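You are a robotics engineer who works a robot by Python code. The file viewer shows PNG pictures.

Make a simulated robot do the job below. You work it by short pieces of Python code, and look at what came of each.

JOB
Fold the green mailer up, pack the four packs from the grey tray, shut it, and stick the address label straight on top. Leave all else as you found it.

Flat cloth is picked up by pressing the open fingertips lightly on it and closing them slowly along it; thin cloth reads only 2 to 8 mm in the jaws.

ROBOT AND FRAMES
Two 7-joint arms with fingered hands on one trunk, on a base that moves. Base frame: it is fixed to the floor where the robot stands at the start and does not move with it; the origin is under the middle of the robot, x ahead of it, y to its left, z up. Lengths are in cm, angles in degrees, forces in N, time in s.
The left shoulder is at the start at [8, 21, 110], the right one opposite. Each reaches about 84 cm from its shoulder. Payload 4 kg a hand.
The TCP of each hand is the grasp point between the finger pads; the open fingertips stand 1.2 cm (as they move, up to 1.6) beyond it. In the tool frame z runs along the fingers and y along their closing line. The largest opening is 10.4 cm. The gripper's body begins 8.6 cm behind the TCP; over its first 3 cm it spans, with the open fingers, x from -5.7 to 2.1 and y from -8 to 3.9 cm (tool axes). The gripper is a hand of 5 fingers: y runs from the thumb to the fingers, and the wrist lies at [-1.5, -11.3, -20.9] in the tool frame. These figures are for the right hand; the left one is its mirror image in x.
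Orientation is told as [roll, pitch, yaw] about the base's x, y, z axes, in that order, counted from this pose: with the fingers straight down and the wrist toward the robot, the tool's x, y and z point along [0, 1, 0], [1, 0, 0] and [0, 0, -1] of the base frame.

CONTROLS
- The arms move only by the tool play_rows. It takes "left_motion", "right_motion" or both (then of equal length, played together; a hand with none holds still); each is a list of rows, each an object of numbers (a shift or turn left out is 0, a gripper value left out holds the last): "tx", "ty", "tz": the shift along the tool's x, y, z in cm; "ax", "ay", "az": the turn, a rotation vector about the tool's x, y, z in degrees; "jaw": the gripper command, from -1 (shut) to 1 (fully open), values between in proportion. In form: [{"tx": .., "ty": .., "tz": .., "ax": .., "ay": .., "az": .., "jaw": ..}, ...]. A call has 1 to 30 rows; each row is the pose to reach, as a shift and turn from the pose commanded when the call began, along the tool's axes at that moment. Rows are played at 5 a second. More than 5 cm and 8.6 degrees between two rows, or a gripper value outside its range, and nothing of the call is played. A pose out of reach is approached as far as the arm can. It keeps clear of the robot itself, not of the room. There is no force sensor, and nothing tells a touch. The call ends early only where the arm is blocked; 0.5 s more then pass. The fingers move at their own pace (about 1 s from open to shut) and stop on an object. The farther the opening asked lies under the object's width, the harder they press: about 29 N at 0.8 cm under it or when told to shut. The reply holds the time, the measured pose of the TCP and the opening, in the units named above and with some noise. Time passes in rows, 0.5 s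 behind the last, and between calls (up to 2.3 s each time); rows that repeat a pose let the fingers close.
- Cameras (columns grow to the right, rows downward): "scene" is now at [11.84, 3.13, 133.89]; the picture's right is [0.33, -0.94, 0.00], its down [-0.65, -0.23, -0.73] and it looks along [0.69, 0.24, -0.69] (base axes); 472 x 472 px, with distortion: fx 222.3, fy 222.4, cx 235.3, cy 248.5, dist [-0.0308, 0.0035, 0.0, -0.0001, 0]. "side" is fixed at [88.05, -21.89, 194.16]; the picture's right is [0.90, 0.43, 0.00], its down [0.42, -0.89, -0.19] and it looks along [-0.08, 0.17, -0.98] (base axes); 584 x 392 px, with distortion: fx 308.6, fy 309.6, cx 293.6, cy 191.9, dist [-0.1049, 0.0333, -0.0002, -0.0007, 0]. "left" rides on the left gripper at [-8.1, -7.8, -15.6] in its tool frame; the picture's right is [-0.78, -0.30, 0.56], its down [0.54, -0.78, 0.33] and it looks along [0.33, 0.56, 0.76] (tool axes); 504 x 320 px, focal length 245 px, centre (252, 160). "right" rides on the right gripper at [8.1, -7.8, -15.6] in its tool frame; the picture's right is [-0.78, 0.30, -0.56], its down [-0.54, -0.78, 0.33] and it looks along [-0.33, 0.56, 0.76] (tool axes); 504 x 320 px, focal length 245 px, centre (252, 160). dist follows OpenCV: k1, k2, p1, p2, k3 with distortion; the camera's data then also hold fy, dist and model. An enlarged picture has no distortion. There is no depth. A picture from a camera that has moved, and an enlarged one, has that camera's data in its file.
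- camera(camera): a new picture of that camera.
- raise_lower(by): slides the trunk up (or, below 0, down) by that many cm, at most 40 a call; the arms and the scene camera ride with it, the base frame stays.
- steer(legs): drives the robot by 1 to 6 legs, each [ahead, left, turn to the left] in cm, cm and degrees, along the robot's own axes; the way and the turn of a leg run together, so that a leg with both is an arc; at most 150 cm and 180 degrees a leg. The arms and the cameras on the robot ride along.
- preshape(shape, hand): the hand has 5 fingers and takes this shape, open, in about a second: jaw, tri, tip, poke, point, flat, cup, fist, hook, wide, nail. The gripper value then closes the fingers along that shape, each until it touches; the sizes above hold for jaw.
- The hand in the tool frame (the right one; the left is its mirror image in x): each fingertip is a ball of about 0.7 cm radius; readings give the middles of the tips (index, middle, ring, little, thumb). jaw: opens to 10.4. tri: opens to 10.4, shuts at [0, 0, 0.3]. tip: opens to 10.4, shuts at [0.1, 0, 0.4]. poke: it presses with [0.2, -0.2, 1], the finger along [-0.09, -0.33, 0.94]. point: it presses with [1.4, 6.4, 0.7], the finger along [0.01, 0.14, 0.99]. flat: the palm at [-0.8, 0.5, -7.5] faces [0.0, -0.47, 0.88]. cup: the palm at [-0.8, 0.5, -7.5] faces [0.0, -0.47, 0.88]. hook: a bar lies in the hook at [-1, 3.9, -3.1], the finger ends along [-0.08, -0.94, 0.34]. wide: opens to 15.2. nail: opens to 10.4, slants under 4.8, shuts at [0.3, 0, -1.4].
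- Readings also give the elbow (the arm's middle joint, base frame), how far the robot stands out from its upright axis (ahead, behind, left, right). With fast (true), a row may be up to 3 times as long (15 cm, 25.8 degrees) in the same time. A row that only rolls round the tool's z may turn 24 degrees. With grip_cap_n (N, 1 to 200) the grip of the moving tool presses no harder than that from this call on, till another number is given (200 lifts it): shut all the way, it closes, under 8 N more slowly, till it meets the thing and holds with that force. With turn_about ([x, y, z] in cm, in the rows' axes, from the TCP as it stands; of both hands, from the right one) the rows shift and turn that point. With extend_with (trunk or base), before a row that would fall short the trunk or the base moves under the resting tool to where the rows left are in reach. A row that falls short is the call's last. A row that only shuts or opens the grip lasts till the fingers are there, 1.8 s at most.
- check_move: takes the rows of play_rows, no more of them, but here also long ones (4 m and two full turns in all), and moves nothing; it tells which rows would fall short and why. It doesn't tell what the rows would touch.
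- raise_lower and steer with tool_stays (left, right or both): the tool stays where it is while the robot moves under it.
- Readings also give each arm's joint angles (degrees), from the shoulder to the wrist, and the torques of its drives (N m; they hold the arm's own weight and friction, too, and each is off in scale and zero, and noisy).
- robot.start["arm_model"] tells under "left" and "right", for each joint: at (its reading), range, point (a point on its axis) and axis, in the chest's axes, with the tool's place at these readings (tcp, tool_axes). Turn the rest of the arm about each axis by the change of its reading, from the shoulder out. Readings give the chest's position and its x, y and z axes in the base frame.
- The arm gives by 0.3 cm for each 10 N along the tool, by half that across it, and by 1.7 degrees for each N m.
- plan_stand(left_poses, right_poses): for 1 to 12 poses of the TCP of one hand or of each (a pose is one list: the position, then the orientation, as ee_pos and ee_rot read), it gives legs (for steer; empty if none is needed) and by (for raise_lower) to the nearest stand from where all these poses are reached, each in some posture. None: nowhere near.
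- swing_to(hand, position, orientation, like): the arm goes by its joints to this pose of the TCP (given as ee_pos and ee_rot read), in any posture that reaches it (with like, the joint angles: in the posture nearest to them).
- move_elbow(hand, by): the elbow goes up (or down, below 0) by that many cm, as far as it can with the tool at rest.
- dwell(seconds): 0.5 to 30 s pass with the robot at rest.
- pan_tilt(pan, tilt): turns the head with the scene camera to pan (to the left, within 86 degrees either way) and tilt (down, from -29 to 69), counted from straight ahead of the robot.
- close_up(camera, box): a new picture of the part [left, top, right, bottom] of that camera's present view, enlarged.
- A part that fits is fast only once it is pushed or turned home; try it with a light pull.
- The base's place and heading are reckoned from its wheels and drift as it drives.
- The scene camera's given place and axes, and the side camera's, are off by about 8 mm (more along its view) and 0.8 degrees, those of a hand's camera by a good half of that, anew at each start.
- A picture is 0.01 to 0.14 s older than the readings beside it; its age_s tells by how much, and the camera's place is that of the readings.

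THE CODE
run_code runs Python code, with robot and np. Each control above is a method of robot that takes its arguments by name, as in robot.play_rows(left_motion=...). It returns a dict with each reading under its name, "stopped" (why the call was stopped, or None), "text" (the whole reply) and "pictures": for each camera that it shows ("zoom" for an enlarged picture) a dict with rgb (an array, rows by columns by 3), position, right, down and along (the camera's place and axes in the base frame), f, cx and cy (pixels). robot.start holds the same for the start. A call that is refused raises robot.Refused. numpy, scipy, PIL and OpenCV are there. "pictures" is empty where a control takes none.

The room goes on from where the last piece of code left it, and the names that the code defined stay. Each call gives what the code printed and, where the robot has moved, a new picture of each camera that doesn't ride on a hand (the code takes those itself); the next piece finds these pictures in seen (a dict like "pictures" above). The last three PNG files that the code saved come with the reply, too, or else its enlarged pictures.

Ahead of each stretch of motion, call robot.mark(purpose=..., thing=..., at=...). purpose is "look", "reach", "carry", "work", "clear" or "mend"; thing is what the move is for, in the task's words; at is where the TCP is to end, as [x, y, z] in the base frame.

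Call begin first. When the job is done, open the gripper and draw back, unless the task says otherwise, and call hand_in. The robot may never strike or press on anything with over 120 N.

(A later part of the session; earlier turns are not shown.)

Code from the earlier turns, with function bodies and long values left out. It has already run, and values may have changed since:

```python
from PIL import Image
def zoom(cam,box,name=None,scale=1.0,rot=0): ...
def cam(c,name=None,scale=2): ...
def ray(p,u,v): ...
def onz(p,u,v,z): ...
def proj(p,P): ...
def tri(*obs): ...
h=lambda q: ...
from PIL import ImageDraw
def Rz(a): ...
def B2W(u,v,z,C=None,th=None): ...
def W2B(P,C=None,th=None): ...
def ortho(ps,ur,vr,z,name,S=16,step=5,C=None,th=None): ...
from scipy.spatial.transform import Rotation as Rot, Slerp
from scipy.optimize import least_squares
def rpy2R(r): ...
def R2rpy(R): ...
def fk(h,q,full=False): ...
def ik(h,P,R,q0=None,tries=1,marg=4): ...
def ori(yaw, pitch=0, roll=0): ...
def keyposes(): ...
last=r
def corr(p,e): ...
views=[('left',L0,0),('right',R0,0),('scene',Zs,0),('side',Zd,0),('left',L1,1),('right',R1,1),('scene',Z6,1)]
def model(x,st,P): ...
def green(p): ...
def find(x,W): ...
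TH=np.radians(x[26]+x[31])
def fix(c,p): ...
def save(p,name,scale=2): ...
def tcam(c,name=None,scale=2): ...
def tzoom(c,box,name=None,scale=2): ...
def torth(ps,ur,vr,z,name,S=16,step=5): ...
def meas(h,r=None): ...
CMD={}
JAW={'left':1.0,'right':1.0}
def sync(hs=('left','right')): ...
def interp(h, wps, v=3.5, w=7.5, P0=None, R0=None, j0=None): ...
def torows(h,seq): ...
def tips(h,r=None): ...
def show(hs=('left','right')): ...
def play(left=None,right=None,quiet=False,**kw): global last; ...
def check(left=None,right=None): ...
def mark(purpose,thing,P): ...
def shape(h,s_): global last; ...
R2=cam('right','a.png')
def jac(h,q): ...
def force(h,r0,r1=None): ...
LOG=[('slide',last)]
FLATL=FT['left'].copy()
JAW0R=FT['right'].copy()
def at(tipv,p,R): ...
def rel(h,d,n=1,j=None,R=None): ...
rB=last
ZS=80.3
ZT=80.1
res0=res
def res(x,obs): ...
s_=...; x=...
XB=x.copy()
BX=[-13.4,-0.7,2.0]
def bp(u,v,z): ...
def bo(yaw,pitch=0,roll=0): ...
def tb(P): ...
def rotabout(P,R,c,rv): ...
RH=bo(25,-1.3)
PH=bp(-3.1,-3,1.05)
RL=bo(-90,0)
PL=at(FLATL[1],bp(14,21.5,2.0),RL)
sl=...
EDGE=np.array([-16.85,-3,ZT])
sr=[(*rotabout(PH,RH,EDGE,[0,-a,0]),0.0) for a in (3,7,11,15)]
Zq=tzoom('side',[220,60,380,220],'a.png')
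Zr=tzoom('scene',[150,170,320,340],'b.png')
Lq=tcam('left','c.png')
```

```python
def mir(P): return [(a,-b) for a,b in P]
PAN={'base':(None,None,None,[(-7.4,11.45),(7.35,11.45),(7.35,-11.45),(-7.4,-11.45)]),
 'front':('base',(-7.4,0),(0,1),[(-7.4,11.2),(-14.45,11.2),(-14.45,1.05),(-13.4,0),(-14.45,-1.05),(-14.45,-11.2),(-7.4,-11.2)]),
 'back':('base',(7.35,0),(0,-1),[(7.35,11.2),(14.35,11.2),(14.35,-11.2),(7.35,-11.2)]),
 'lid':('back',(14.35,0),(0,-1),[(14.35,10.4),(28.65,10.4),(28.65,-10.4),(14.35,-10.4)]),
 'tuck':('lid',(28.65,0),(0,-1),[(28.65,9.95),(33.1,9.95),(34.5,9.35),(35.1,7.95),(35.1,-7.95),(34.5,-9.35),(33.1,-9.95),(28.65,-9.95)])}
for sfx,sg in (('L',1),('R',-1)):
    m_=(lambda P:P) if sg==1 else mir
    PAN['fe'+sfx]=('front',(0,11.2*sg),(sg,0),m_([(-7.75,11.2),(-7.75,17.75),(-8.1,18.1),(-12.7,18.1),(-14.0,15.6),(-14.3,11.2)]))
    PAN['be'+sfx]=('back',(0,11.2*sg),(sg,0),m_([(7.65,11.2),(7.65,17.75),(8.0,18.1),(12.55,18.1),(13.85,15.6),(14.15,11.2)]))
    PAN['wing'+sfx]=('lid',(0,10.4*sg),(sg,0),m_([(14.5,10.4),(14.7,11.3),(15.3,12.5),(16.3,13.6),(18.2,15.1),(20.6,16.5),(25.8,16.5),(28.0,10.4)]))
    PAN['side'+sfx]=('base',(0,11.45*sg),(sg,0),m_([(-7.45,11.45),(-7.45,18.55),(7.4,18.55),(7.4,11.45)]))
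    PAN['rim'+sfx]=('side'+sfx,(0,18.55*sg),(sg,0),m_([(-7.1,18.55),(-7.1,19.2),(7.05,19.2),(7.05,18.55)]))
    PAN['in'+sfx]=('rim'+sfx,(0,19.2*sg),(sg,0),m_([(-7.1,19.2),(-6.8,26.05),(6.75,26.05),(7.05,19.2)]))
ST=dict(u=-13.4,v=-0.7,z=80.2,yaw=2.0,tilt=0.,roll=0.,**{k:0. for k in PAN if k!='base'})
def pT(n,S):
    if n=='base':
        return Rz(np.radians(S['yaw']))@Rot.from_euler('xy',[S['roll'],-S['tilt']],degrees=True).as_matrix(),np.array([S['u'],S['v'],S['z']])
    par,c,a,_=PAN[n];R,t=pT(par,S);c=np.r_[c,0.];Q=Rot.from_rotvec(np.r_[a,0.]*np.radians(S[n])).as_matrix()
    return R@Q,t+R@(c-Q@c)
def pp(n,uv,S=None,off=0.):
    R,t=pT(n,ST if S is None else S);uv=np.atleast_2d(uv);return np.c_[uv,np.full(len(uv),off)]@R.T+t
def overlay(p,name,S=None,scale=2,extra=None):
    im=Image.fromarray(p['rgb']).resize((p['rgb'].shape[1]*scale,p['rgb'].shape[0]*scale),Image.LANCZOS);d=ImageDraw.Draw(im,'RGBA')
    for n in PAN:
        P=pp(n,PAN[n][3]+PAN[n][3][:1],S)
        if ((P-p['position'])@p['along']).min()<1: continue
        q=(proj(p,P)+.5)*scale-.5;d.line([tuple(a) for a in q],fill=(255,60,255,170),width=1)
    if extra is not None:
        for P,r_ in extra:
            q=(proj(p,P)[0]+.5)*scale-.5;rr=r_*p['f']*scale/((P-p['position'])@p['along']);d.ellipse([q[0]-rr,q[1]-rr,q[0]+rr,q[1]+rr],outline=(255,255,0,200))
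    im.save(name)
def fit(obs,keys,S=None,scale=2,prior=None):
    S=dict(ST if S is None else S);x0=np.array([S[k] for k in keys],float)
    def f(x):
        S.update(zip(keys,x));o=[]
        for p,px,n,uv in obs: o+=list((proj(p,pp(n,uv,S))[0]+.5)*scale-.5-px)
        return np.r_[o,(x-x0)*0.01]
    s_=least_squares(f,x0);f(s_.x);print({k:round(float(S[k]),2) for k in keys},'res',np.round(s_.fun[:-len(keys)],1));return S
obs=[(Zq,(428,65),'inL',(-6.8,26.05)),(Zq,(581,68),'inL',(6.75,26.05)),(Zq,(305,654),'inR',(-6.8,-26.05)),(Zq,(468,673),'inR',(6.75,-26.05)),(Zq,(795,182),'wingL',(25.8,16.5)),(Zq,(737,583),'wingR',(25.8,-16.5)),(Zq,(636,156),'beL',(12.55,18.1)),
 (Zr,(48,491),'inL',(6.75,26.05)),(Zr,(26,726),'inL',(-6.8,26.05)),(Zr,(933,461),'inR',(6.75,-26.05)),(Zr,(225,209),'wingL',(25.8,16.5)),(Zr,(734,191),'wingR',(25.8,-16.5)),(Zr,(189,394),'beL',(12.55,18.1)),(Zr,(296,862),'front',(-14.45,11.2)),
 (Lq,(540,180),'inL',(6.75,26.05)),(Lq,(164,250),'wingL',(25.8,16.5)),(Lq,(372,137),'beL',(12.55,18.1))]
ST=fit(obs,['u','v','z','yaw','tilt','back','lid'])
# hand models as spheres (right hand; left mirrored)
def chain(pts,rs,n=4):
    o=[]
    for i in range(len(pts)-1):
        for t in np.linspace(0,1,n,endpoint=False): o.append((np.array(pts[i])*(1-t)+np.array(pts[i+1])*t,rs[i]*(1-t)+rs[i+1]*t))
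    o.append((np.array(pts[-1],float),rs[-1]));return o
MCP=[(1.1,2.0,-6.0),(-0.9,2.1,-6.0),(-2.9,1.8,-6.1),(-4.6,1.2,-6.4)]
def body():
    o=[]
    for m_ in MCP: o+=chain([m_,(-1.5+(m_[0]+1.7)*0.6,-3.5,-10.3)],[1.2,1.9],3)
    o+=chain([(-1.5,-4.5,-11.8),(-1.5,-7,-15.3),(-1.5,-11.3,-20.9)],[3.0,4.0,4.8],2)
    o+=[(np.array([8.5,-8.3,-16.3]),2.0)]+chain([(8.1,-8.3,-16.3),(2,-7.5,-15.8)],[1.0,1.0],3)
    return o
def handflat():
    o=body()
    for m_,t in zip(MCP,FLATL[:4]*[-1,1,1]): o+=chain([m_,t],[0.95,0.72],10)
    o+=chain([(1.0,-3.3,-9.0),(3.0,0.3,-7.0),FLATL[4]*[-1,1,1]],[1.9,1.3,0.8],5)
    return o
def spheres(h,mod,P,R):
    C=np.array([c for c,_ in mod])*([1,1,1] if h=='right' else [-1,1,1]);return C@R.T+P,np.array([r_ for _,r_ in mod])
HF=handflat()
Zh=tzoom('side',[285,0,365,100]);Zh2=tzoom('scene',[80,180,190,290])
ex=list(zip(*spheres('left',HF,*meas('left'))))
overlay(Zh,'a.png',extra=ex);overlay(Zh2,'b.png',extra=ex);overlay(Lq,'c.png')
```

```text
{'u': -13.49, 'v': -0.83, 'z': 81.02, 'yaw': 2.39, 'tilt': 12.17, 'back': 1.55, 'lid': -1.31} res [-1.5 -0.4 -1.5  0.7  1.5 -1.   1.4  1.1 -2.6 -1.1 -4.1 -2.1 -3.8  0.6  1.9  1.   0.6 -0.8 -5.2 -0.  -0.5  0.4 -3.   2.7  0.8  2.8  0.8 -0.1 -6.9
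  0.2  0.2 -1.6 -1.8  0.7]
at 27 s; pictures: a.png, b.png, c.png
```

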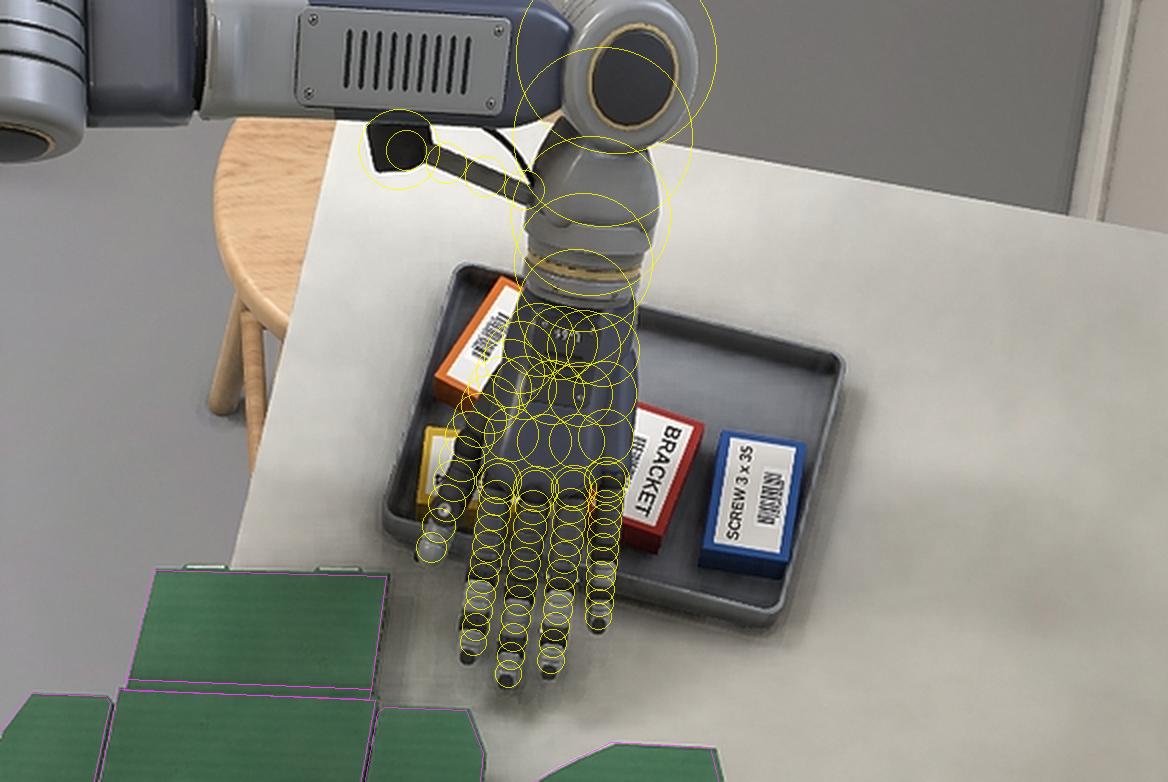

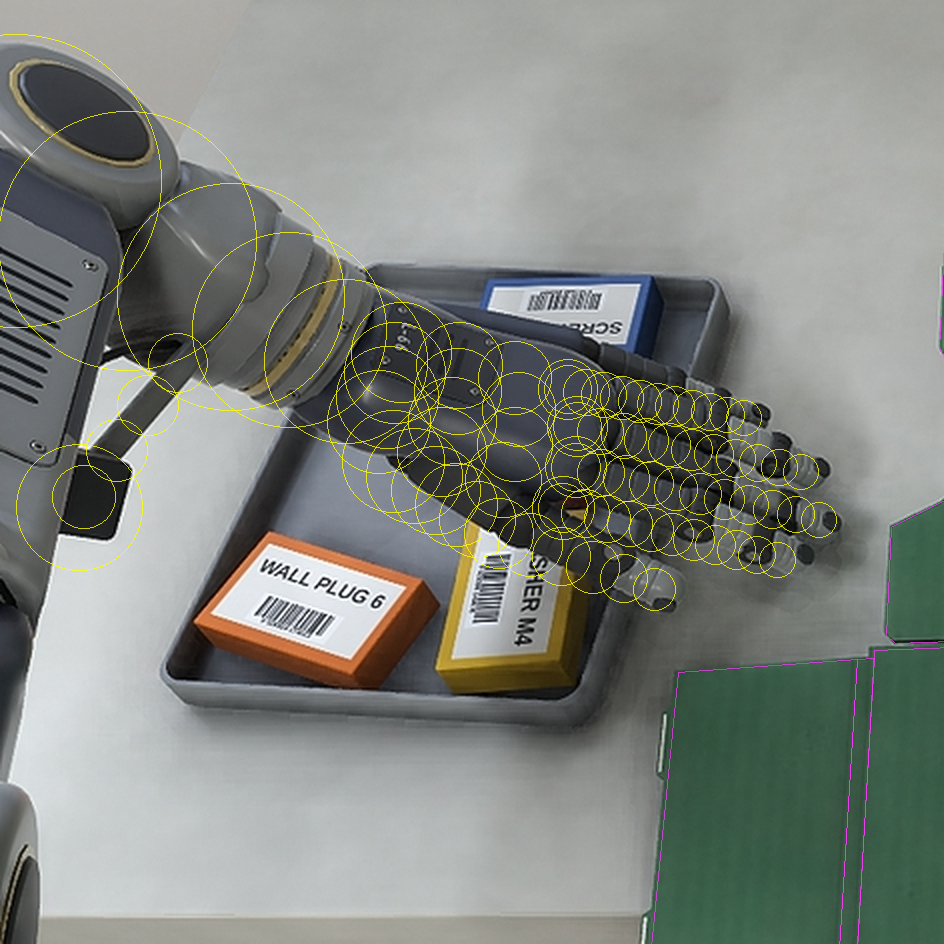

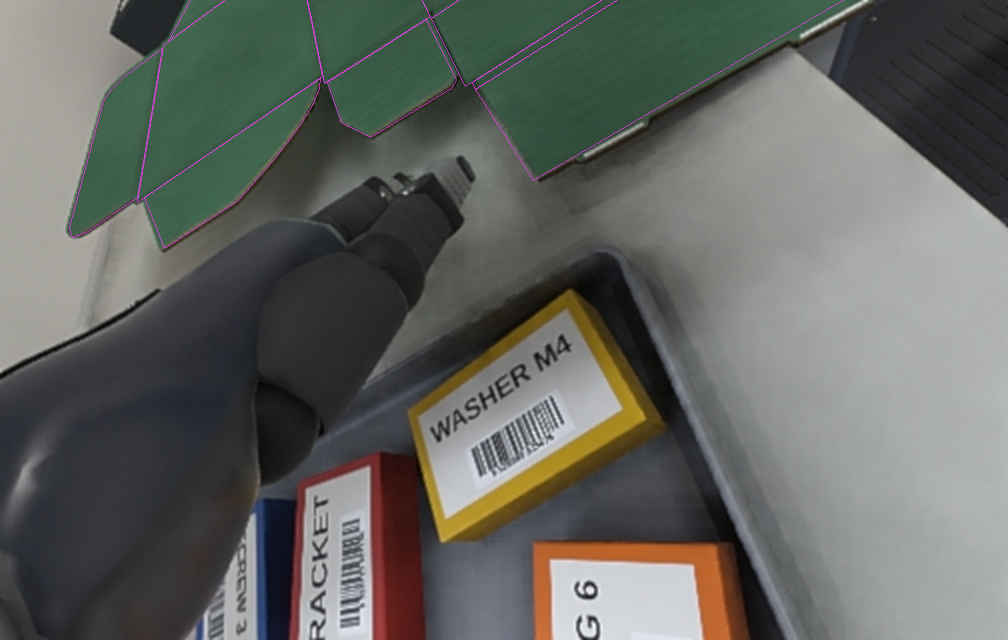

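```python
from matplotlib.path import Path as MPath
```

```text
Traceback (most recent call last):
  File "code23", line 1, in <module>
    from matplotlib.path import Path as MPath
ModuleNotFoundError: No module named 'matplotlib'
at 27 s; pictures: none, as the robot has not moved
```

```python
def polydist(n,C,S):
    # distance from points C to the panel, signed height over its inner face, inside flag
    R,t=pT(n,S);L=(C-t)@R;poly=np.array(PAN[n][3]);A=poly;B=np.roll(poly,-1,0);X=L[:,None,:2]
    tt=np.clip(((X-A)*(B-A)).sum(-1)/((B-A)**2).sum(-1),0,1);d2=np.linalg.norm(X-A-tt[...,None]*(B-A),axis=-1).min(1)
    cond=((A[:,1]>X[...,1])!=(B[:,1]>X[...,1]))&(X[...,0]<(B[:,0]-A[:,0])*(X[...,1]-A[:,1])/(B[:,1]-A[:,1]+1e-12)+A[:,0])
    ins=cond.sum(1)%2==1;d2[ins]=0
    return np.hypot(d2,L[:,2]),L[:,2],ins
def clear(h,mod,P,R,S,thr=0.6,skip=()):
    C,r_=spheres(h,mod,P,R);o={}
    for n in PAN:
        if n in skip: continue
        d=polydist(n,C,S)[0]-r_-0.1;i=int(d.argmin())
        if d[i]<thr: o[n]=(round(float(d[i]),2),i)
    m=(C[:,0]+r_>-16.9);
    if m.any():
        d=np.where(C[:,0]>-16.9,C[:,2]-ZT,np.hypot(C[:,0]+16.9,np.maximum(0,np.maximum(C[:,2]-ZT,77.6-C[:,2]))))-r_;i=int(d.argmin())
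        if d[i]<thr:o['table']=(round(float(d[i]),2),i)
    d=np.linalg.norm(np.maximum(0,np.maximum([-9.5,28.3,80]-C,C-[14.5,48,84])),axis=1)-r_
    if d.min()<thr:o['tray']=(round(float(d.min()),2),int(d.argmin()))
    return o
print('body',len(body()),'index 26-36 middle 37-47 ring 48-58 little 59-69 thumb 70-',len(HF))
NB=len(body())
def push(h,mod,tipv,n,uv,R,S,group,idx,gap=0.0):
    # hand placed so that the tip lies behind panel n at uv and no chosen sphere crosses the group's panels
    Rn,t=pT(n,S);nz=Rn[:,2];P=at(tipv,pp(n,uv,S,-0.82-gap)[0],R)
    for it in range(200):
        C,r_=spheres(h,mod,P,R);C=C[idx];r_=r_[idx];bad=False
        for g in group:
            d,z,ins=polydist(g,C,S)
            if ((d<r_+0.08+gap)|(ins&(z>0))).any(): bad=True
        if not bad: break
        P=P-nz*0.05
    return P
BX=[-13.5,-0.8,2.3]
S0=dict(ST);S0.update(u=-13.5,v=-0.8,z=80.2,yaw=2.3,tilt=0,back=0,lid=0)
FING=np.arange(NB,NB+44)
Rin=bo(-90,8);Pin=at(FLATL[0],bp(15.3,11.0,1.3),Rin)
print('in',clear('left',HF,Pin,Rin,ST))
ARC=[]
for th,uv,R in [(25,(15.6,10.8),bo(-90,8)),(38,(15.3,10.2),bo(-90,8)),(51,(14.8,9.8),bo(-92,8)),(64,(14.3,9.6),bo(-94,8)),(77,(13.9,9.6),bo(-96,8)),(89,(13.7,9.6),bo(-97,8)),(100,(13.6,9.6),bo(-97,8)),(115,(13.6,9.6),bo(-97,8))]:
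    S=dict(S0,back=th);P=push('left',HF,FLATL[0],'back',uv,R,S,['back','lid','beL','wingL'],FING)
    ARC.append((P,R,1.0));print(th,tb(P+R@FLATL[0]),clear('left',HF,P,R,S))
mid=(at(FLATL[0],bp(14,17,1.9),bo(-90,3)),bo(-90,3),1.0);print(clear('left',HF,mid[0],mid[1],ST))
check(left=interp('left',[mid,(Pin,Rin,1.0)]+ARC))
```

```text
body 26 index 26-36 middle 37-47 ring 48-58 little 59-69 thumb 70- 81
in {'beL': (-0.99, 79)}
25 [15.6  10.8   1.74] {'beL': (0.35, 80), 'wingL': (-0.02, 32)}
38 [14.8  10.2   3.28] {'wingL': (0.01, 31)}
51 [13.34  9.8   4.64] {'wingL': (0.01, 31)}
64 [11.49  9.6   5.61] {'back': (0.31, 34), 'lid': (0.3, 35), 'beL': (0.41, 34), 'wingL': (-0.01, 31)}
77 [9.62 9.6  6.1 ] {'back': (-0.01, 35), 'lid': (0.01, 35), 'beL': (0.05, 34), 'wingL': (0.0, 33)}
89 [8.28 9.6  6.23] {'back': (0.0, 36), 'lid': (0.14, 35), 'beL': (0.14, 34), 'wingL': (0.2, 35)}
100 [7.07 9.6  6.2 ] {'back': (0.0, 36), 'lid': (0.24, 35), 'beL': (0.24, 34), 'wingL': (0.31, 35)}
115 [5.45 9.6  5.91] {'back': (0.0, 36), 'lid': (0.29, 36), 'beL': (0.36, 34), 'wingL': (-0.24, 80)}
{}
every row is in reach
left fingertips at the last pose, as now bent (base frame): [[63.0, 25.9, 86.5], [65.3, 25.4, 85.7], [67.4, 26.5, 86.5], [69.2, 29.3, 87.1], [59.5, 29.7, 88.2]]
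at 27 s; pictures: scene, side
```

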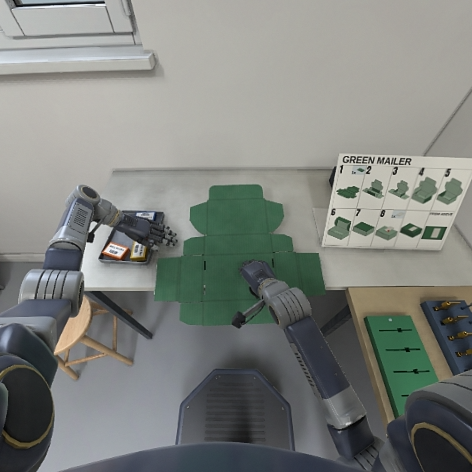

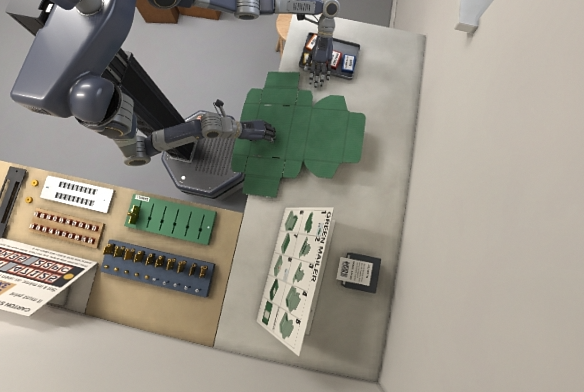

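```python
Rin=bo(-90,2,-12);Pin=at(FLATL[0],bp(15.2,10.9,2.4),Rin)
mid=(at(FLATL[0],bp(14.2,19.3,2.4),bo(-90,1,-8)),bo(-90,1,-8),1.0)
sl=interp('left',[mid,(Pin,Rin,1.0,3)])
for P,R,_ in sl: print(tb(P+R@FLATL[0]),clear('left',HF,P,R,ST))
ARC=[]
for th,uv,R in [(28,(15.6,10.8),bo(-90,5,-9)),(39,(15.3,10.2),bo(-90,8,-5)),(51,(14.8,9.8),bo(-92,8)),(64,(14.3,9.6),bo(-94,8)),(77,(13.9,9.6),bo(-96,8)),(89,(13.7,9.6),bo(-97,8)),(100,(13.6,9.6),bo(-97,8))]:
    S=dict(S0,back=th);P=push('left',HF,FLATL[0],'back',uv,R,S,['back','lid','beL','wingL'],FING)
    ARC.append((P,R,1.0));print(th,tb(P+R@FLATL[0]),clear('left',HF,P,R,S))
check(left=sl+ARC)
mark('work','back wall of the green mailer',ARC[1][0])
play(left=sl)
RH2=bo(25,-8);PH2=at(JAW0R[1],PH+RH@JAW0R[1]+[0,0,-0.1],RH2)
sr=[(*rotabout(PH,RH,EDGE,[0,-a,0]),0.0) for a in (10,5,0)]+[(PH2,RH2,0.0)]*2
sl=[(Pin,Rin,1.0)]*2+interp('left',[ARC[0]+(2,),ARC[1]])
play(sl,sr);print(tb(tips('right')),tb(tips('left')))
Zq=tzoom('side',[220,60,380,220],'a.png');Zr=tzoom('scene',[150,150,320,330],'b.png');Rq=tcam('right','c.png')
```

```text
[13.13 21.1   2.33] {}
[14.2 19.3  2.4] {}
[14.53 16.5   2.4 ] {}
[14.87 13.7   2.4 ] {}
[15.2 10.9  2.4] {'wingL': (-0.38, 40)}
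28 [15.56 10.8   2.03] {'wingL': (0.0, 31)}
39 [14.67 10.2   3.49] {'wingL': (-0.01, 31)}
51 [13.34  9.8   4.64] {'wingL': (0.01, 31)}
64 [11.49  9.6   5.61] {'back': (0.31, 34), 'lid': (0.3, 35), 'beL': (0.41, 34), 'wingL': (-0.01, 31)}
77 [9.62 9.6  6.1 ] {'back': (-0.01, 35), 'lid': (0.01, 35), 'beL': (0.05, 34), 'wingL': (0.0, 33)}
89 [8.28 9.6  6.23] {'back': (0.0, 36), 'lid': (0.14, 35), 'beL': (0.14, 34), 'wingL': (0.2, 35)}
100 [7.07 9.6  6.2 ] {'back': (0.0, 36), 'lid': (0.24, 35), 'beL': (0.24, 34), 'wingL': (0.31, 35)}
left hand would fall short: row 2, 3, 4, 5, 6 (row 2: joint 4 at its end (1 is at the shoulder); short by 0.8 cm and 2.0 degrees; another posture of the arm reaches the last pose; with extend_with the robot looks for a place from which the rows are in reach)
left fingertips at the last pose, as now bent (base frame): [[64.5, 26.4, 86.8], [66.8, 25.9, 86.0], [68.9, 26.9, 86.8], [70.7, 29.7, 87.3], [61.0, 30.2, 88.5]]
left pos [-0.39 28.85 80.49] err [-1.89  8.93  0.45] rerr [ 1.41 -5.45 -0.06] w 0.0 
   q [  21.4   66.6  -31.1    6.6   64.3  -89.8 -108.9] tq [ 0.02 16.22  1.58  4.74  0.82 -0.43 -0.11]
left pos [-0.34 27.88 80.66] err [-1.64  8.98  0.39] rerr [ 1.88 -5.4  -0.01] w 0.0 
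   q [  27.1   58.   -28.5   22.4   66.2  -90.6 -108.9] tq [ 0.54 14.65  1.88  5.07  0.84 -0.4  -0.02]
right pos [-16.13  -3.8   81.99] err [ 0.19 -0.01  0.36] rerr [-0.08 -0.49  0.24] w 5.2 
   q [-13.6   6.9  -9.8 103.5   3.1 -80.6  -4.1] tq [ 0.67  3.44  0.55  4.3  -0.09 -0.01 -0.17]
[[-0.23 -0.97  0.87]
 [ 0.62 -2.55  1.02]
 [ 1.47 -3.94  1.21]
 [ 2.36 -5.15  2.51]
 [-5.81 -4.44  1.92]] [[12.95 18.88  3.77]
 [15.09 18.05  2.96]
 [17.4  18.66  3.82]
 [19.48 21.24  4.48]
 [10.07 23.1   5.57]]
at 31 s; pictures: scene, side, a.png, b.png, c.png
```

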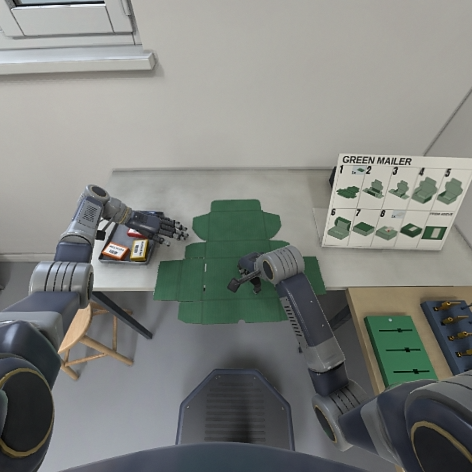

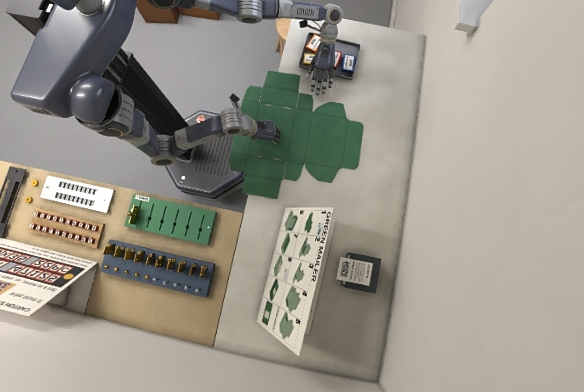

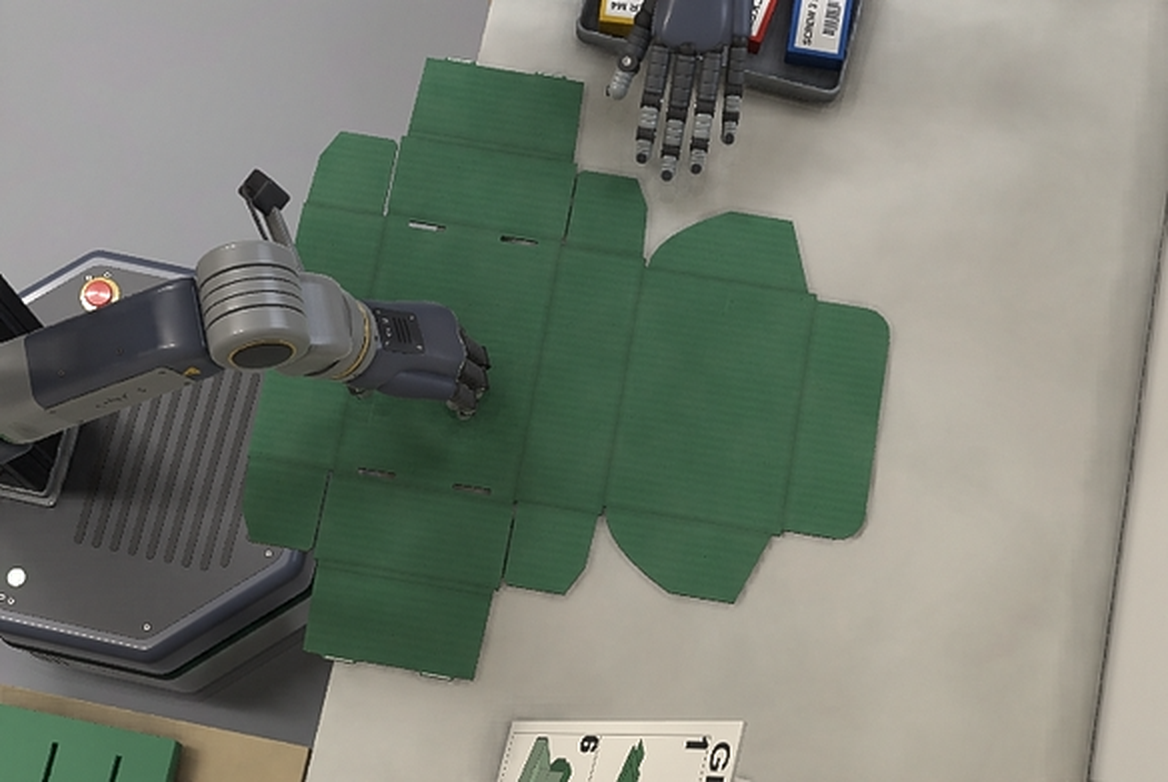

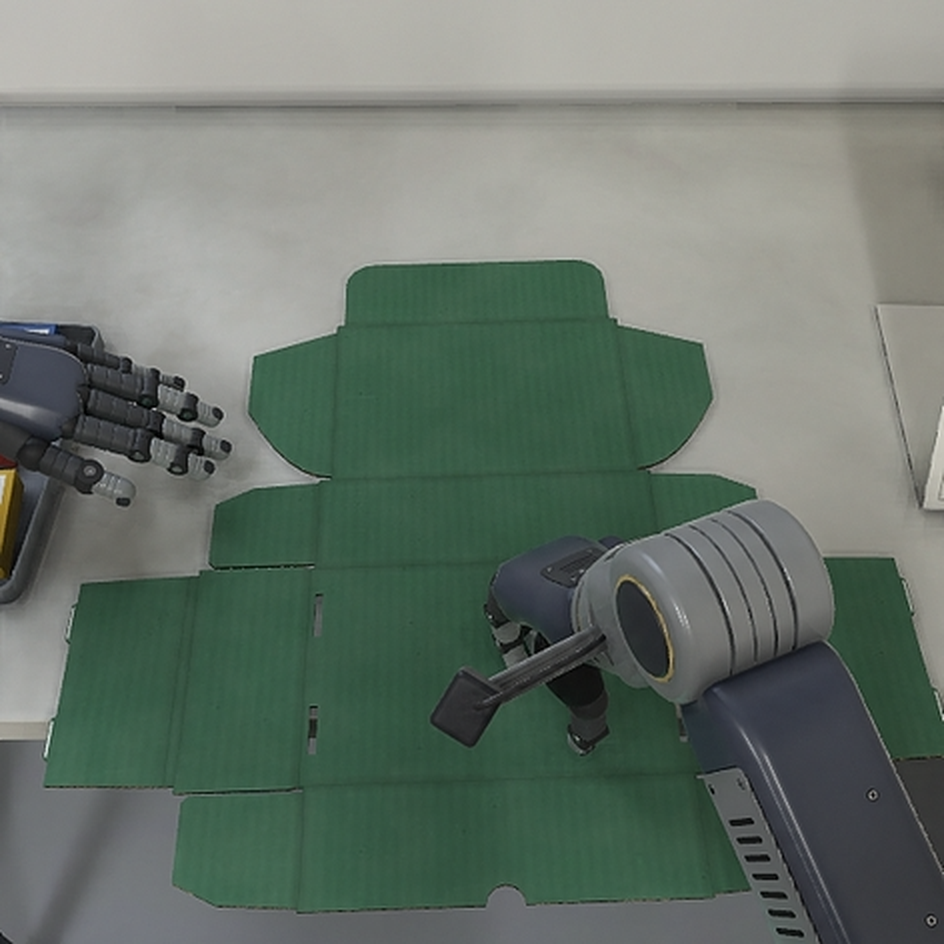

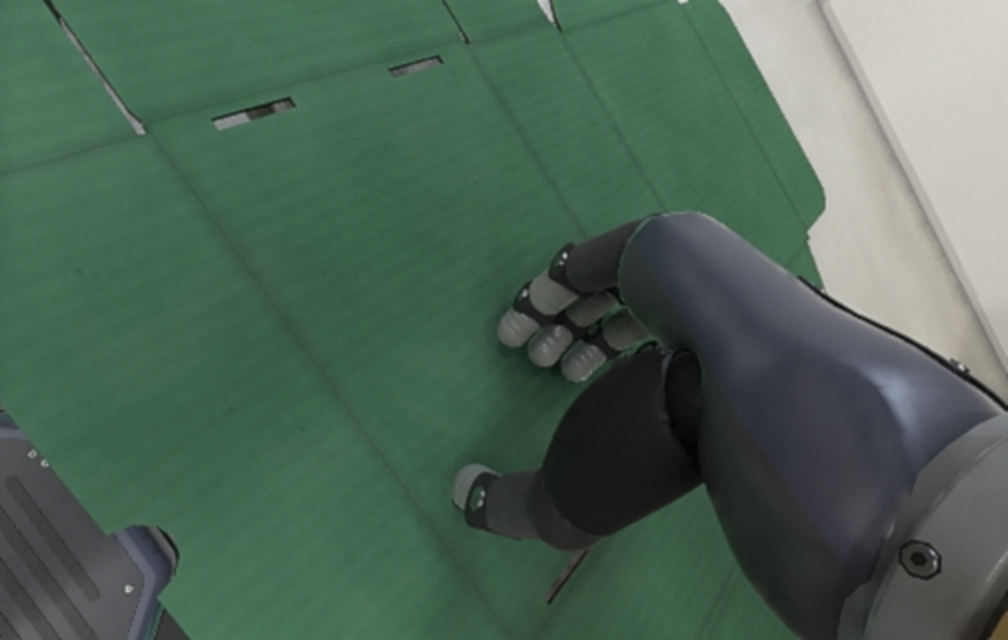

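```python
sync(['left'])
def reach(h,seq,d=(0,0,0),verbose=True,q0=None):
    cp=W2B(last['chest position'])+np.array(d,float);A=Rz(-TH)@np.array(last['chest axes']).T
    q=np.array(last[h+'_joint angles']) if q0 is None else q0;Q=[];E=[]
    for s_ in seq:
        q,e=ik(h,A.T@(s_[0]-cp),A.T@s_[1],q,marg=3);Q.append(q);E.append(e)
    Q=np.array(Q)
    if verbose: print(h,'max err %.2f'%max(E),'qmin',Q.min(0).round(),'qmax',Q.max(0).round())
    return Q,np.array(E)
def check(left=None,right=None,quiet=False):
    S={k:v for k,v in (('left',left),('right',right)) if v}
    n=max(len(v) for v in S.values())
    for k in S:
        S[k]=list(S[k])+[S[k][-1]]*(n-len(S[k]))
        if n>30: S[k]=[S[k][int(round(i))] for i in np.linspace(0,n-1,30)]
    t=robot.check_move(**{k+'_motion':torows(k,v) for k,v in S.items()})['text']
    ok='every row is in reach' in t
    if not ok: print(t)
    return ok
class Halt(Exception): pass
def play(left=None,right=None,quiet=False,nocheck=False,**kw):
    global last
    S={k:v for k,v in (('left',left),('right',right)) if v}
    n=max(len(v) for v in S.values())
    for k in S: S[k]=list(S[k])+[S[k][-1]]*(n-len(S[k]))
    if not nocheck and not check(**S): raise Halt('not played')
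    for i in range(0,n,30):
        a={k+'_motion':torows(k,v[i:i+30]) for k,v in S.items()}
        last=robot.play_rows(**a,**kw);bad=[]
        for k,v in S.items():
            e=v[i:i+30][-1];CMD[k]=(e[0].copy(),e[1].copy());JAW[k]=e[2]
            if np.linalg.norm(meas(k)[0]-e[0])>1.5: bad.append(k)
        if last['stopped'] or bad:
            print('STOPPED',last['stopped'],bad);print(last['text']);show(list(S));sync(list(S) if last['stopped'] else bad);raise Halt('stopped')
    if not quiet: show(list(S))
    return last
print(last['text'])
for yaw in (-90,-80,-72):
    Rin=bo(yaw,2,-12);Pin=at(FLATL[0],bp(15.2,10.9,2.4),Rin)
    print(yaw,clear('left',HF,Pin,Rin,ST))
    for d in [(0,0,0),(0,0,-6),(0,0,-9),(3,0,-6)]:
        print(d,end=' ');reach('left',[(Pin,Rin)],d)
```

```text
clock: 30.6
left_ee_pos: [66.66, 46.47, 80.66]
left_ee_rot: [0.5, -6.3, -75.1]
left_gripper_width: 0.0
left_shape: flat
left_fingertips: [[-1.21, 9.58, -2.38], [0.93, 10.29, -1.47], [3.24, 9.75, -2.38], [5.3, 7.24, -3.3], [-4.13, 5.62, -4.66]]
left_joint angles: [27.1, 58.0, -28.5, 22.4, 66.2, -90.6, -108.9]
left_joint torques: [0.54, 14.65, 1.88, 5.07, 0.84, -0.4, -0.02]
left_elbow: [37.8, 45.72, 104.56]
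right_ee_pos: [58.58, 12.01, 81.99]
right_ee_rot: [-0.3, 7.6, 40.8]
right_gripper_width: 5.2
right_shape: jaw
right_fingertips: [[0.66, 3.18, 0.4], [-1.13, 3.26, 0.25], [-2.75, 3.4, 0.04], [-4.23, 3.52, -1.27], [-0.1, -3.43, 0.23]]
right_joint angles: [-13.6, 6.9, -9.8, 103.5, 3.1, -80.6, -4.1]
right_joint torques: [0.67, 3.44, 0.55, 4.3, -0.09, -0.01, -0.17]
right_elbow: [30.81, -10.92, 92.25]
left joints allow a turn about the tool's z of: [10.0, -220.0]
right joints allow a turn about the tool's z of: [190.0, -190.0]
trunk travel left (down, up): [-59.5, 24.5]
robot x, y, heading: [16.39, 7.15, 12.6]
stands out: [63.9, 27.0, 46.4, 28.7]
chest position: [17.02, 7.29, 122.01]
chest axes: [[0.9746, 0.224, -0.0023], [-0.224, 0.9746, -0.0007], [0.0021, 0.0012, 1.0]]
head pan, tilt: [0.1, 55.0]
-90 {'wingL': (-0.38, 40)}
(0, 0, 0) left max err 1.51 qmin [  12.   67.  -28.    5.   65.  -87. -100.] qmax [  12.   67.  -28.    5.   65.  -87. -100.]
(0, 0, -6) left max err 0.02 qmin [ 12.  72. -28.   5.  65. -93. -96.] qmax [ 12.  72. -28.   5.  65. -93. -96.]
(0, 0, -9) left max err 0.00 qmin [ 14.  71. -28.  14.  65. -97. -91.] qmax [ 14.  71. -28.  14.  65. -97. -91.]
(3, 0, -6) left max err 0.00 qmin [ 19.  60. -30.  30.  64. -98. -86.] qmax [ 19.  60. -30.  30.  64. -98. -86.]
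-80 {'beL': (0.48, 32), 'wingL': (-0.15, 41)}
(0, 0, 0) left max err 0.00 qmin [ 17.  58. -28.  21.  64. -86. -87.] qmax [ 17.  58. -28.  21.  64. -86. -87.]
(0, 0, -6) left max err 0.00 qmin [ 20.  58. -28.  33.  64. -94. -78.] qmax [ 20.  58. -28.  33.  64. -94. -78.]
(0, 0, -9) left max err 0.00 qmin [ 21.  59. -28.  38.  64. -97. -74.] qmax [ 21.  59. -28.  38.  64. -97. -74.]
(3, 0, -6) left max err 0.00 qmin [ 24.  51. -29.  47.  63. -97. -73.] qmax [ 24.  51. -29.  47.  63. -97. -73.]
-72 {'beL': (-0.0, 31), 'wingL': (-0.01, 42)}
(0, 0, 0) left max err 0.00 qmin [ 22.  49. -28.  37.  62. -85. -75.] qmax [ 22.  49. -28.  37.  62. -85. -75.]
(0, 0, -6) left max err 0.00 qmin [ 24.  51. -27.  47.  61. -92. -67.] qmax [ 24.  51. -27.  47.  61. -92. -67.]
(0, 0, -9) left max err 0.00 qmin [ 24.  52. -27.  50.  62. -95. -64.] qmax [ 24.  52. -27.  50.  62. -95. -64.]
(3, 0, -6) left max err 0.00 qmin [ 27.  45. -27.  58.  60. -95. -64.] qmax [ 27.  45. -27.  58.  60. -95. -64.]
at 31 s; pictures: none, as the robot has not moved
```

```python
Rin=bo(-77,2,-12);Pin=at(FLATL[0],bp(15.5,10.9,2.35),Rin)
Pout=at(FLATL[0],bp(13.6,21.0,2.5),Rin)
ARC=[]
for th,uv,R in [(28,(15.8,10.8),bo(-79,5,-9)),(39,(15.3,10.2),bo(-82,8,-5)),(51,(14.8,9.8),bo(-87,8)),(64,(14.3,9.6),bo(-92,8)),(77,(13.9,9.6),bo(-96,8)),(89,(13.7,9.6),bo(-97,8)),(100,(13.6,9.6),bo(-97,8))]:
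    S=dict(S0,back=th);P=push('left',HF,FLATL[0],'back',uv,R,S,['back','lid','beL','wingL'],FING)
    ARC.append((P,R,1.0));print(th,tb(P+R@FLATL[0]),clear('left',HF,P,R,S))
s1=interp('left',[(Pout,Rin,1.0,2),(Pout,Rin,1.0,3)])
s2=interp('left',[(at(FLATL[0],bp(14.9,17,2.35),Rin),Rin,1.0),(Pin,Rin,1.0,2)],P0=Pout,R0=Rin)
for P,R,_ in s2: print(tb(P+R@FLATL[0]),clear('left',HF,P,R,ST))
s3=[(Pin,Rin,1.0)]*2+interp('left',[ARC[0]+(2,),ARC[1],ARC[2]],P0=Pin,R0=Rin)
assert check(left=s1+s2+s3+ARC[3:])
sr=[(PH,RH,0.0)]+[(*rotabout(PH,RH,EDGE,[0,-a,0]),0.0) for a in (5,10,15.5)]
mark('mend','back wall of the green mailer',Pin)
play(s1+s2,sr)
mark('work','back wall of the green mailer',ARC[2][0])
sr=[(*rotabout(PH,RH,EDGE,[0,-a,0]),0.0) for a in (10,5,0)]+[(PH2,RH2,0.0)]*2
play(s3,sr);print(tb(tips('right')),tb(tips('left')))
Zq=tzoom('side',[220,60,380,220],'a.png');Zr=tzoom('scene',[150,150,320,330],'b.png');Rq=tcam('right','c.png')
```

```text
28 [15.81 10.8   2.  ] {'wingL': (-0.01, 32)}
39 [14.8  10.2   3.33] {'wingL': (0.01, 31)}
51 [13.49  9.8   4.51] {'wingL': (0.01, 31)}
64 [11.58  9.6   5.57] {'back': (0.35, 34), 'lid': (0.38, 35), 'beL': (0.44, 34), 'wingL': (-0.01, 31)}
77 [9.62 9.6  6.1 ] {'back': (-0.01, 35), 'lid': (0.01, 35), 'beL': (0.05, 34), 'wingL': (0.0, 33)}
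89 [8.28 9.6  6.23] {'back': (0.0, 36), 'lid': (0.14, 35), 'beL': (0.14, 34), 'wingL': (0.2, 35)}
100 [7.07 9.6  6.2 ] {'back': (0.0, 36), 'lid': (0.24, 35), 'beL': (0.24, 34), 'wingL': (0.31, 35)}
[14.25 19.    2.42] {'tray': (0.21, 12)}
[14.9  17.    2.35] {}
[15.2  13.95  2.35] {}
[15.5  10.9   2.35] {'beL': (0.59, 31), 'wingL': (-0.08, 41)}
left pos [-0.61 19.65 79.97] err [-0.33 -0.1  -0.02] rerr [-0.34  0.11  0.29] w 9.61 
   q [ 19.9  54.5 -30.1  28.4  65.4 -85.4 -81.5] tq [-0.09 14.19  2.74  5.78  1.28 -0.27 -0.15]
right pos [-16.64  -3.99  81.69] err [ 0.1  -0.18  0.26] rerr [-0.04 -0.26 -0.14] w 5.2 
   q [-14.4 -12.2 -11.  110.5  -6.9 -48.3  -3.6] tq [ 0.35  1.37  0.15  5.32  0.09  0.6  -0.15]
left pos [-0.17 18.77 81.22] err [-0.03  0.27 -0.16] rerr [-0.52  0.15  1.27] w 9.61 
   q [ 22.8  49.2 -28.6  39.2  66.9 -85.3 -92.3] tq [-4.67 12.3   1.58  6.41  2.51 -1.63 -0.24]
right pos [-16.    -3.85  82.39] err [ 0.33 -0.06  0.76] rerr [-0.11 -1.3  -0.11] w 4.75 
   q [-13.4   6.6  -9.8 104.1   2.7 -80.4  -4. ] tq [-0.26  2.43 -0.3  -0.13  0.28  0.21 -0.02]
[[-0.39 -1.19  1.35]
 [ 0.32 -2.76  1.52]
 [ 1.46 -4.09  1.64]
 [ 2.46 -5.24  2.98]
 [-5.69 -4.48  2.27]] [[14.04  9.93  4.6 ]
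 [15.78  9.15  3.89]
 [17.93 10.02  4.69]
 [19.98 12.72  5.25]
 [10.36 13.85  6.37]]
at 36 s; pictures: scene, side, a.png, b.png, c.png
```

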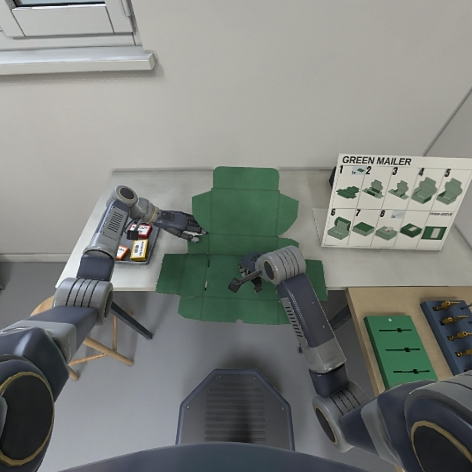

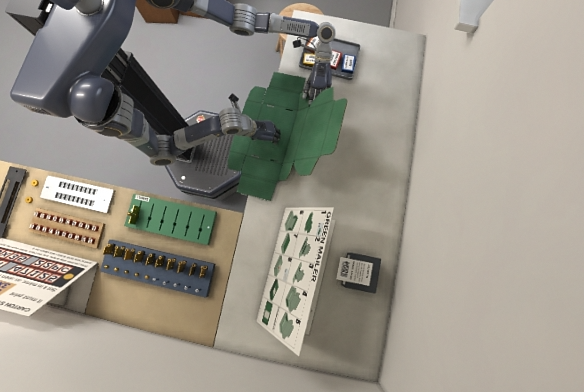

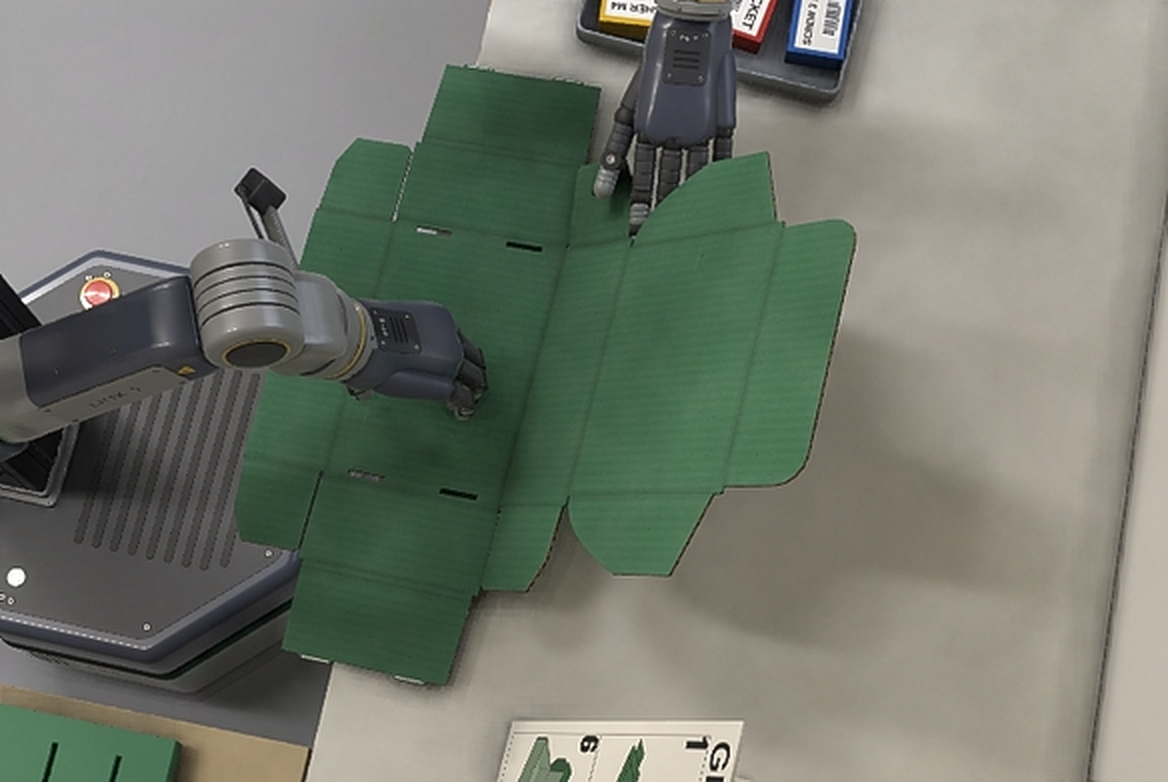

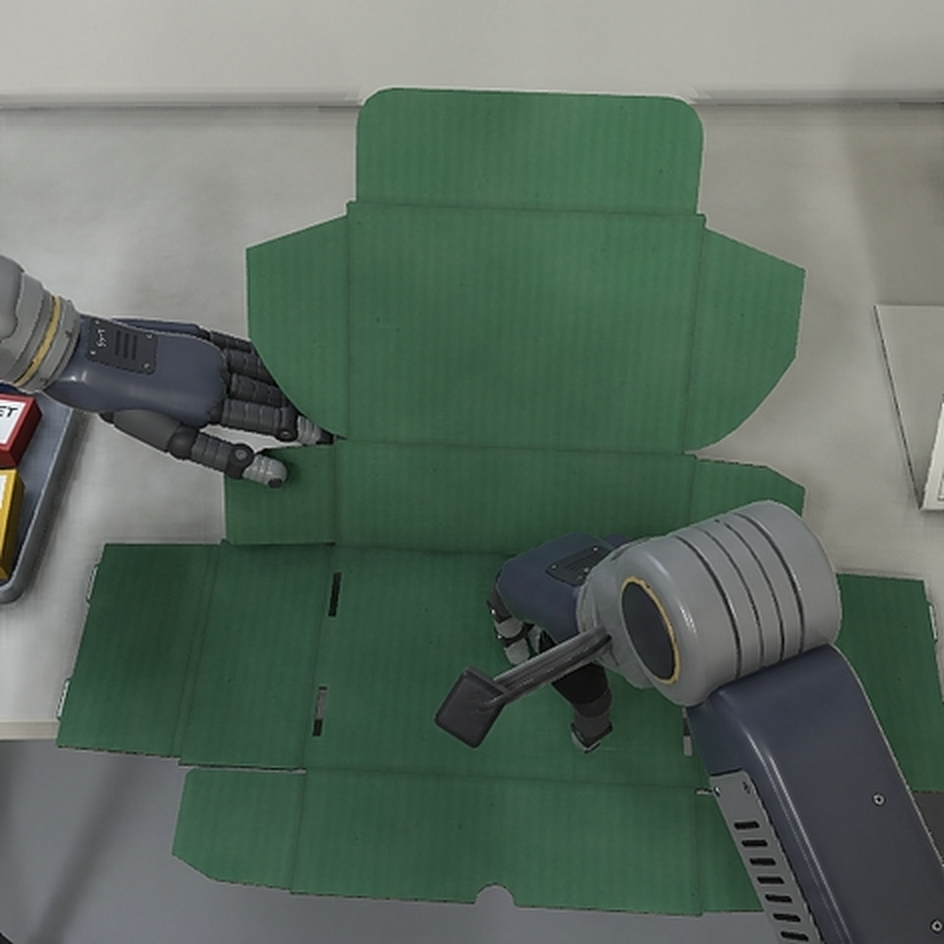

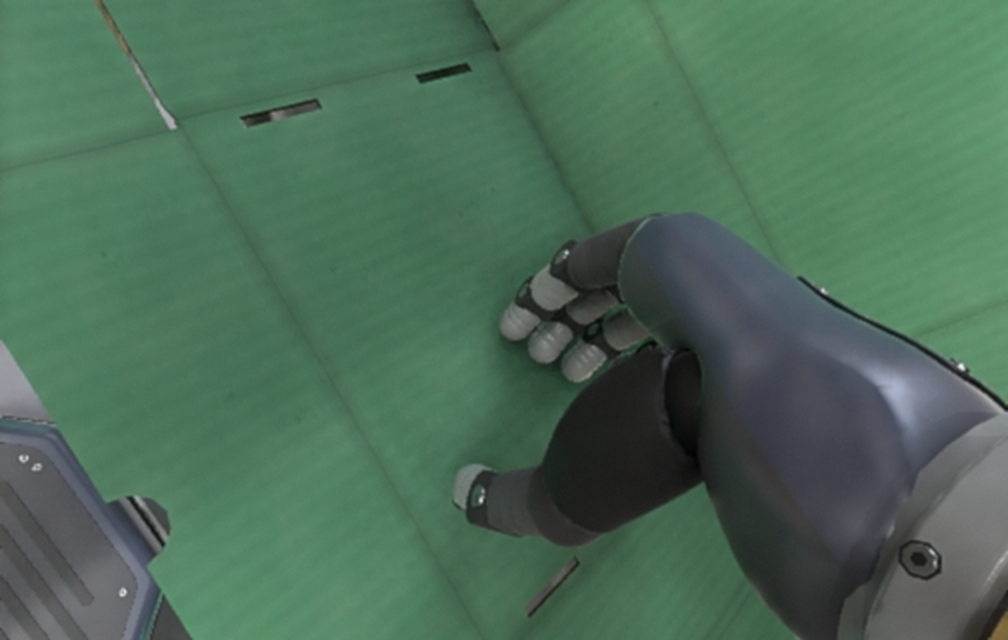

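```python
obs=[(Zq,(447,66),'inL',(-6.8,26.05)),(Zq,(600,88),'inL',(6.75,26.05)),(Zq,(282,648),'inR',(-6.8,-26.05)),(Zq,(446,685),'inR',(6.75,-26.05)),(Zq,(769,153),'wingL',(25.8,16.5)),(Zq,(670,576),'wingR',(25.8,-16.5)),(Zq,(632,243),'back',(14.35,11.0)),
 (Zr,(105,545),'inL',(6.75,26.05)),(Zr,(58,746),'inL',(-6.8,26.05)),(Zr,(924,581),'inR',(6.75,-26.05)),(Zr,(247,249),'wingL',(25.8,16.5)),(Zr,(805,270),'wingR',(25.8,-16.5)),(Zr,(348,203),'lid',(28.65,10.4)),(Zr,(705,215),'lid',(28.65,-10.4)),(Zr,(291,893),'front',(-14.45,11.2)),(Zr,(686,453),'lid',(14.35,-10.4)),(Zr,(335,545),'back',(7.35,11.2))]
ST.update(back=40,tilt=5)
ST=fit(obs,['u','v','z','yaw','tilt','roll','back','lid','wingL'])
def wrench(h,r=None):
    r=last if r is None else r
    return np.array(r[h+'_joint torques'])
J=jac('left',last['left_joint angles']);dt=np.array(last['left_joint torques'])-np.array([0.2,13.4,2.2,5.9,1.1,-0.25,-0.08])
w=-np.linalg.lstsq(J.T,dt,rcond=None)[0];print('wrench on left (chest axes)',w)
print(last['left_fingertips'])
ex=[(t,0.7) for t in tips('left')]
Zh=tzoom('side',[280,80,340,135]);Zh2=tzoom('scene',[170,205,235,270]);Lq=tcam('left')
overlay(Zh,'a.png',extra=ex);overlay(Zh2,'b.png',extra=ex);overlay(Lq,'c.png')
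```

```text
{'u': -13.35, 'v': -1.55, 'z': 80.99, 'yaw': -2.27, 'tilt': 4.73, 'roll': 0.95, 'back': 38.61, 'lid': 0.2, 'wingL': -1.02} res [  1.9  -3.6   3.9   2.5  -2.4   0.8  -2.    3.   -5.3   1.4 -11.1   1.9  -1.5   0.5  -2.   -1.6  -2.2   2.   -1.9  -4.1   9.5  -2.5 -11.9  -3.5
   7.9  -0.6  -8.5   0.    4.5   2.1  -4.8  -4.1   0.9  -0.4]
wrench on left (chest axes) [-3.66  6.87  0.03  0.42 -1.28  1.5 ]
[[-0.75, 9.5, -2.3], [0.93, 10.29, -1.47], [3.14, 9.71, -2.37], [5.38, 7.29, -3.31], [-4.13, 5.62, -4.66]]
at 36 s; pictures: a.png, b.png, c.png
```

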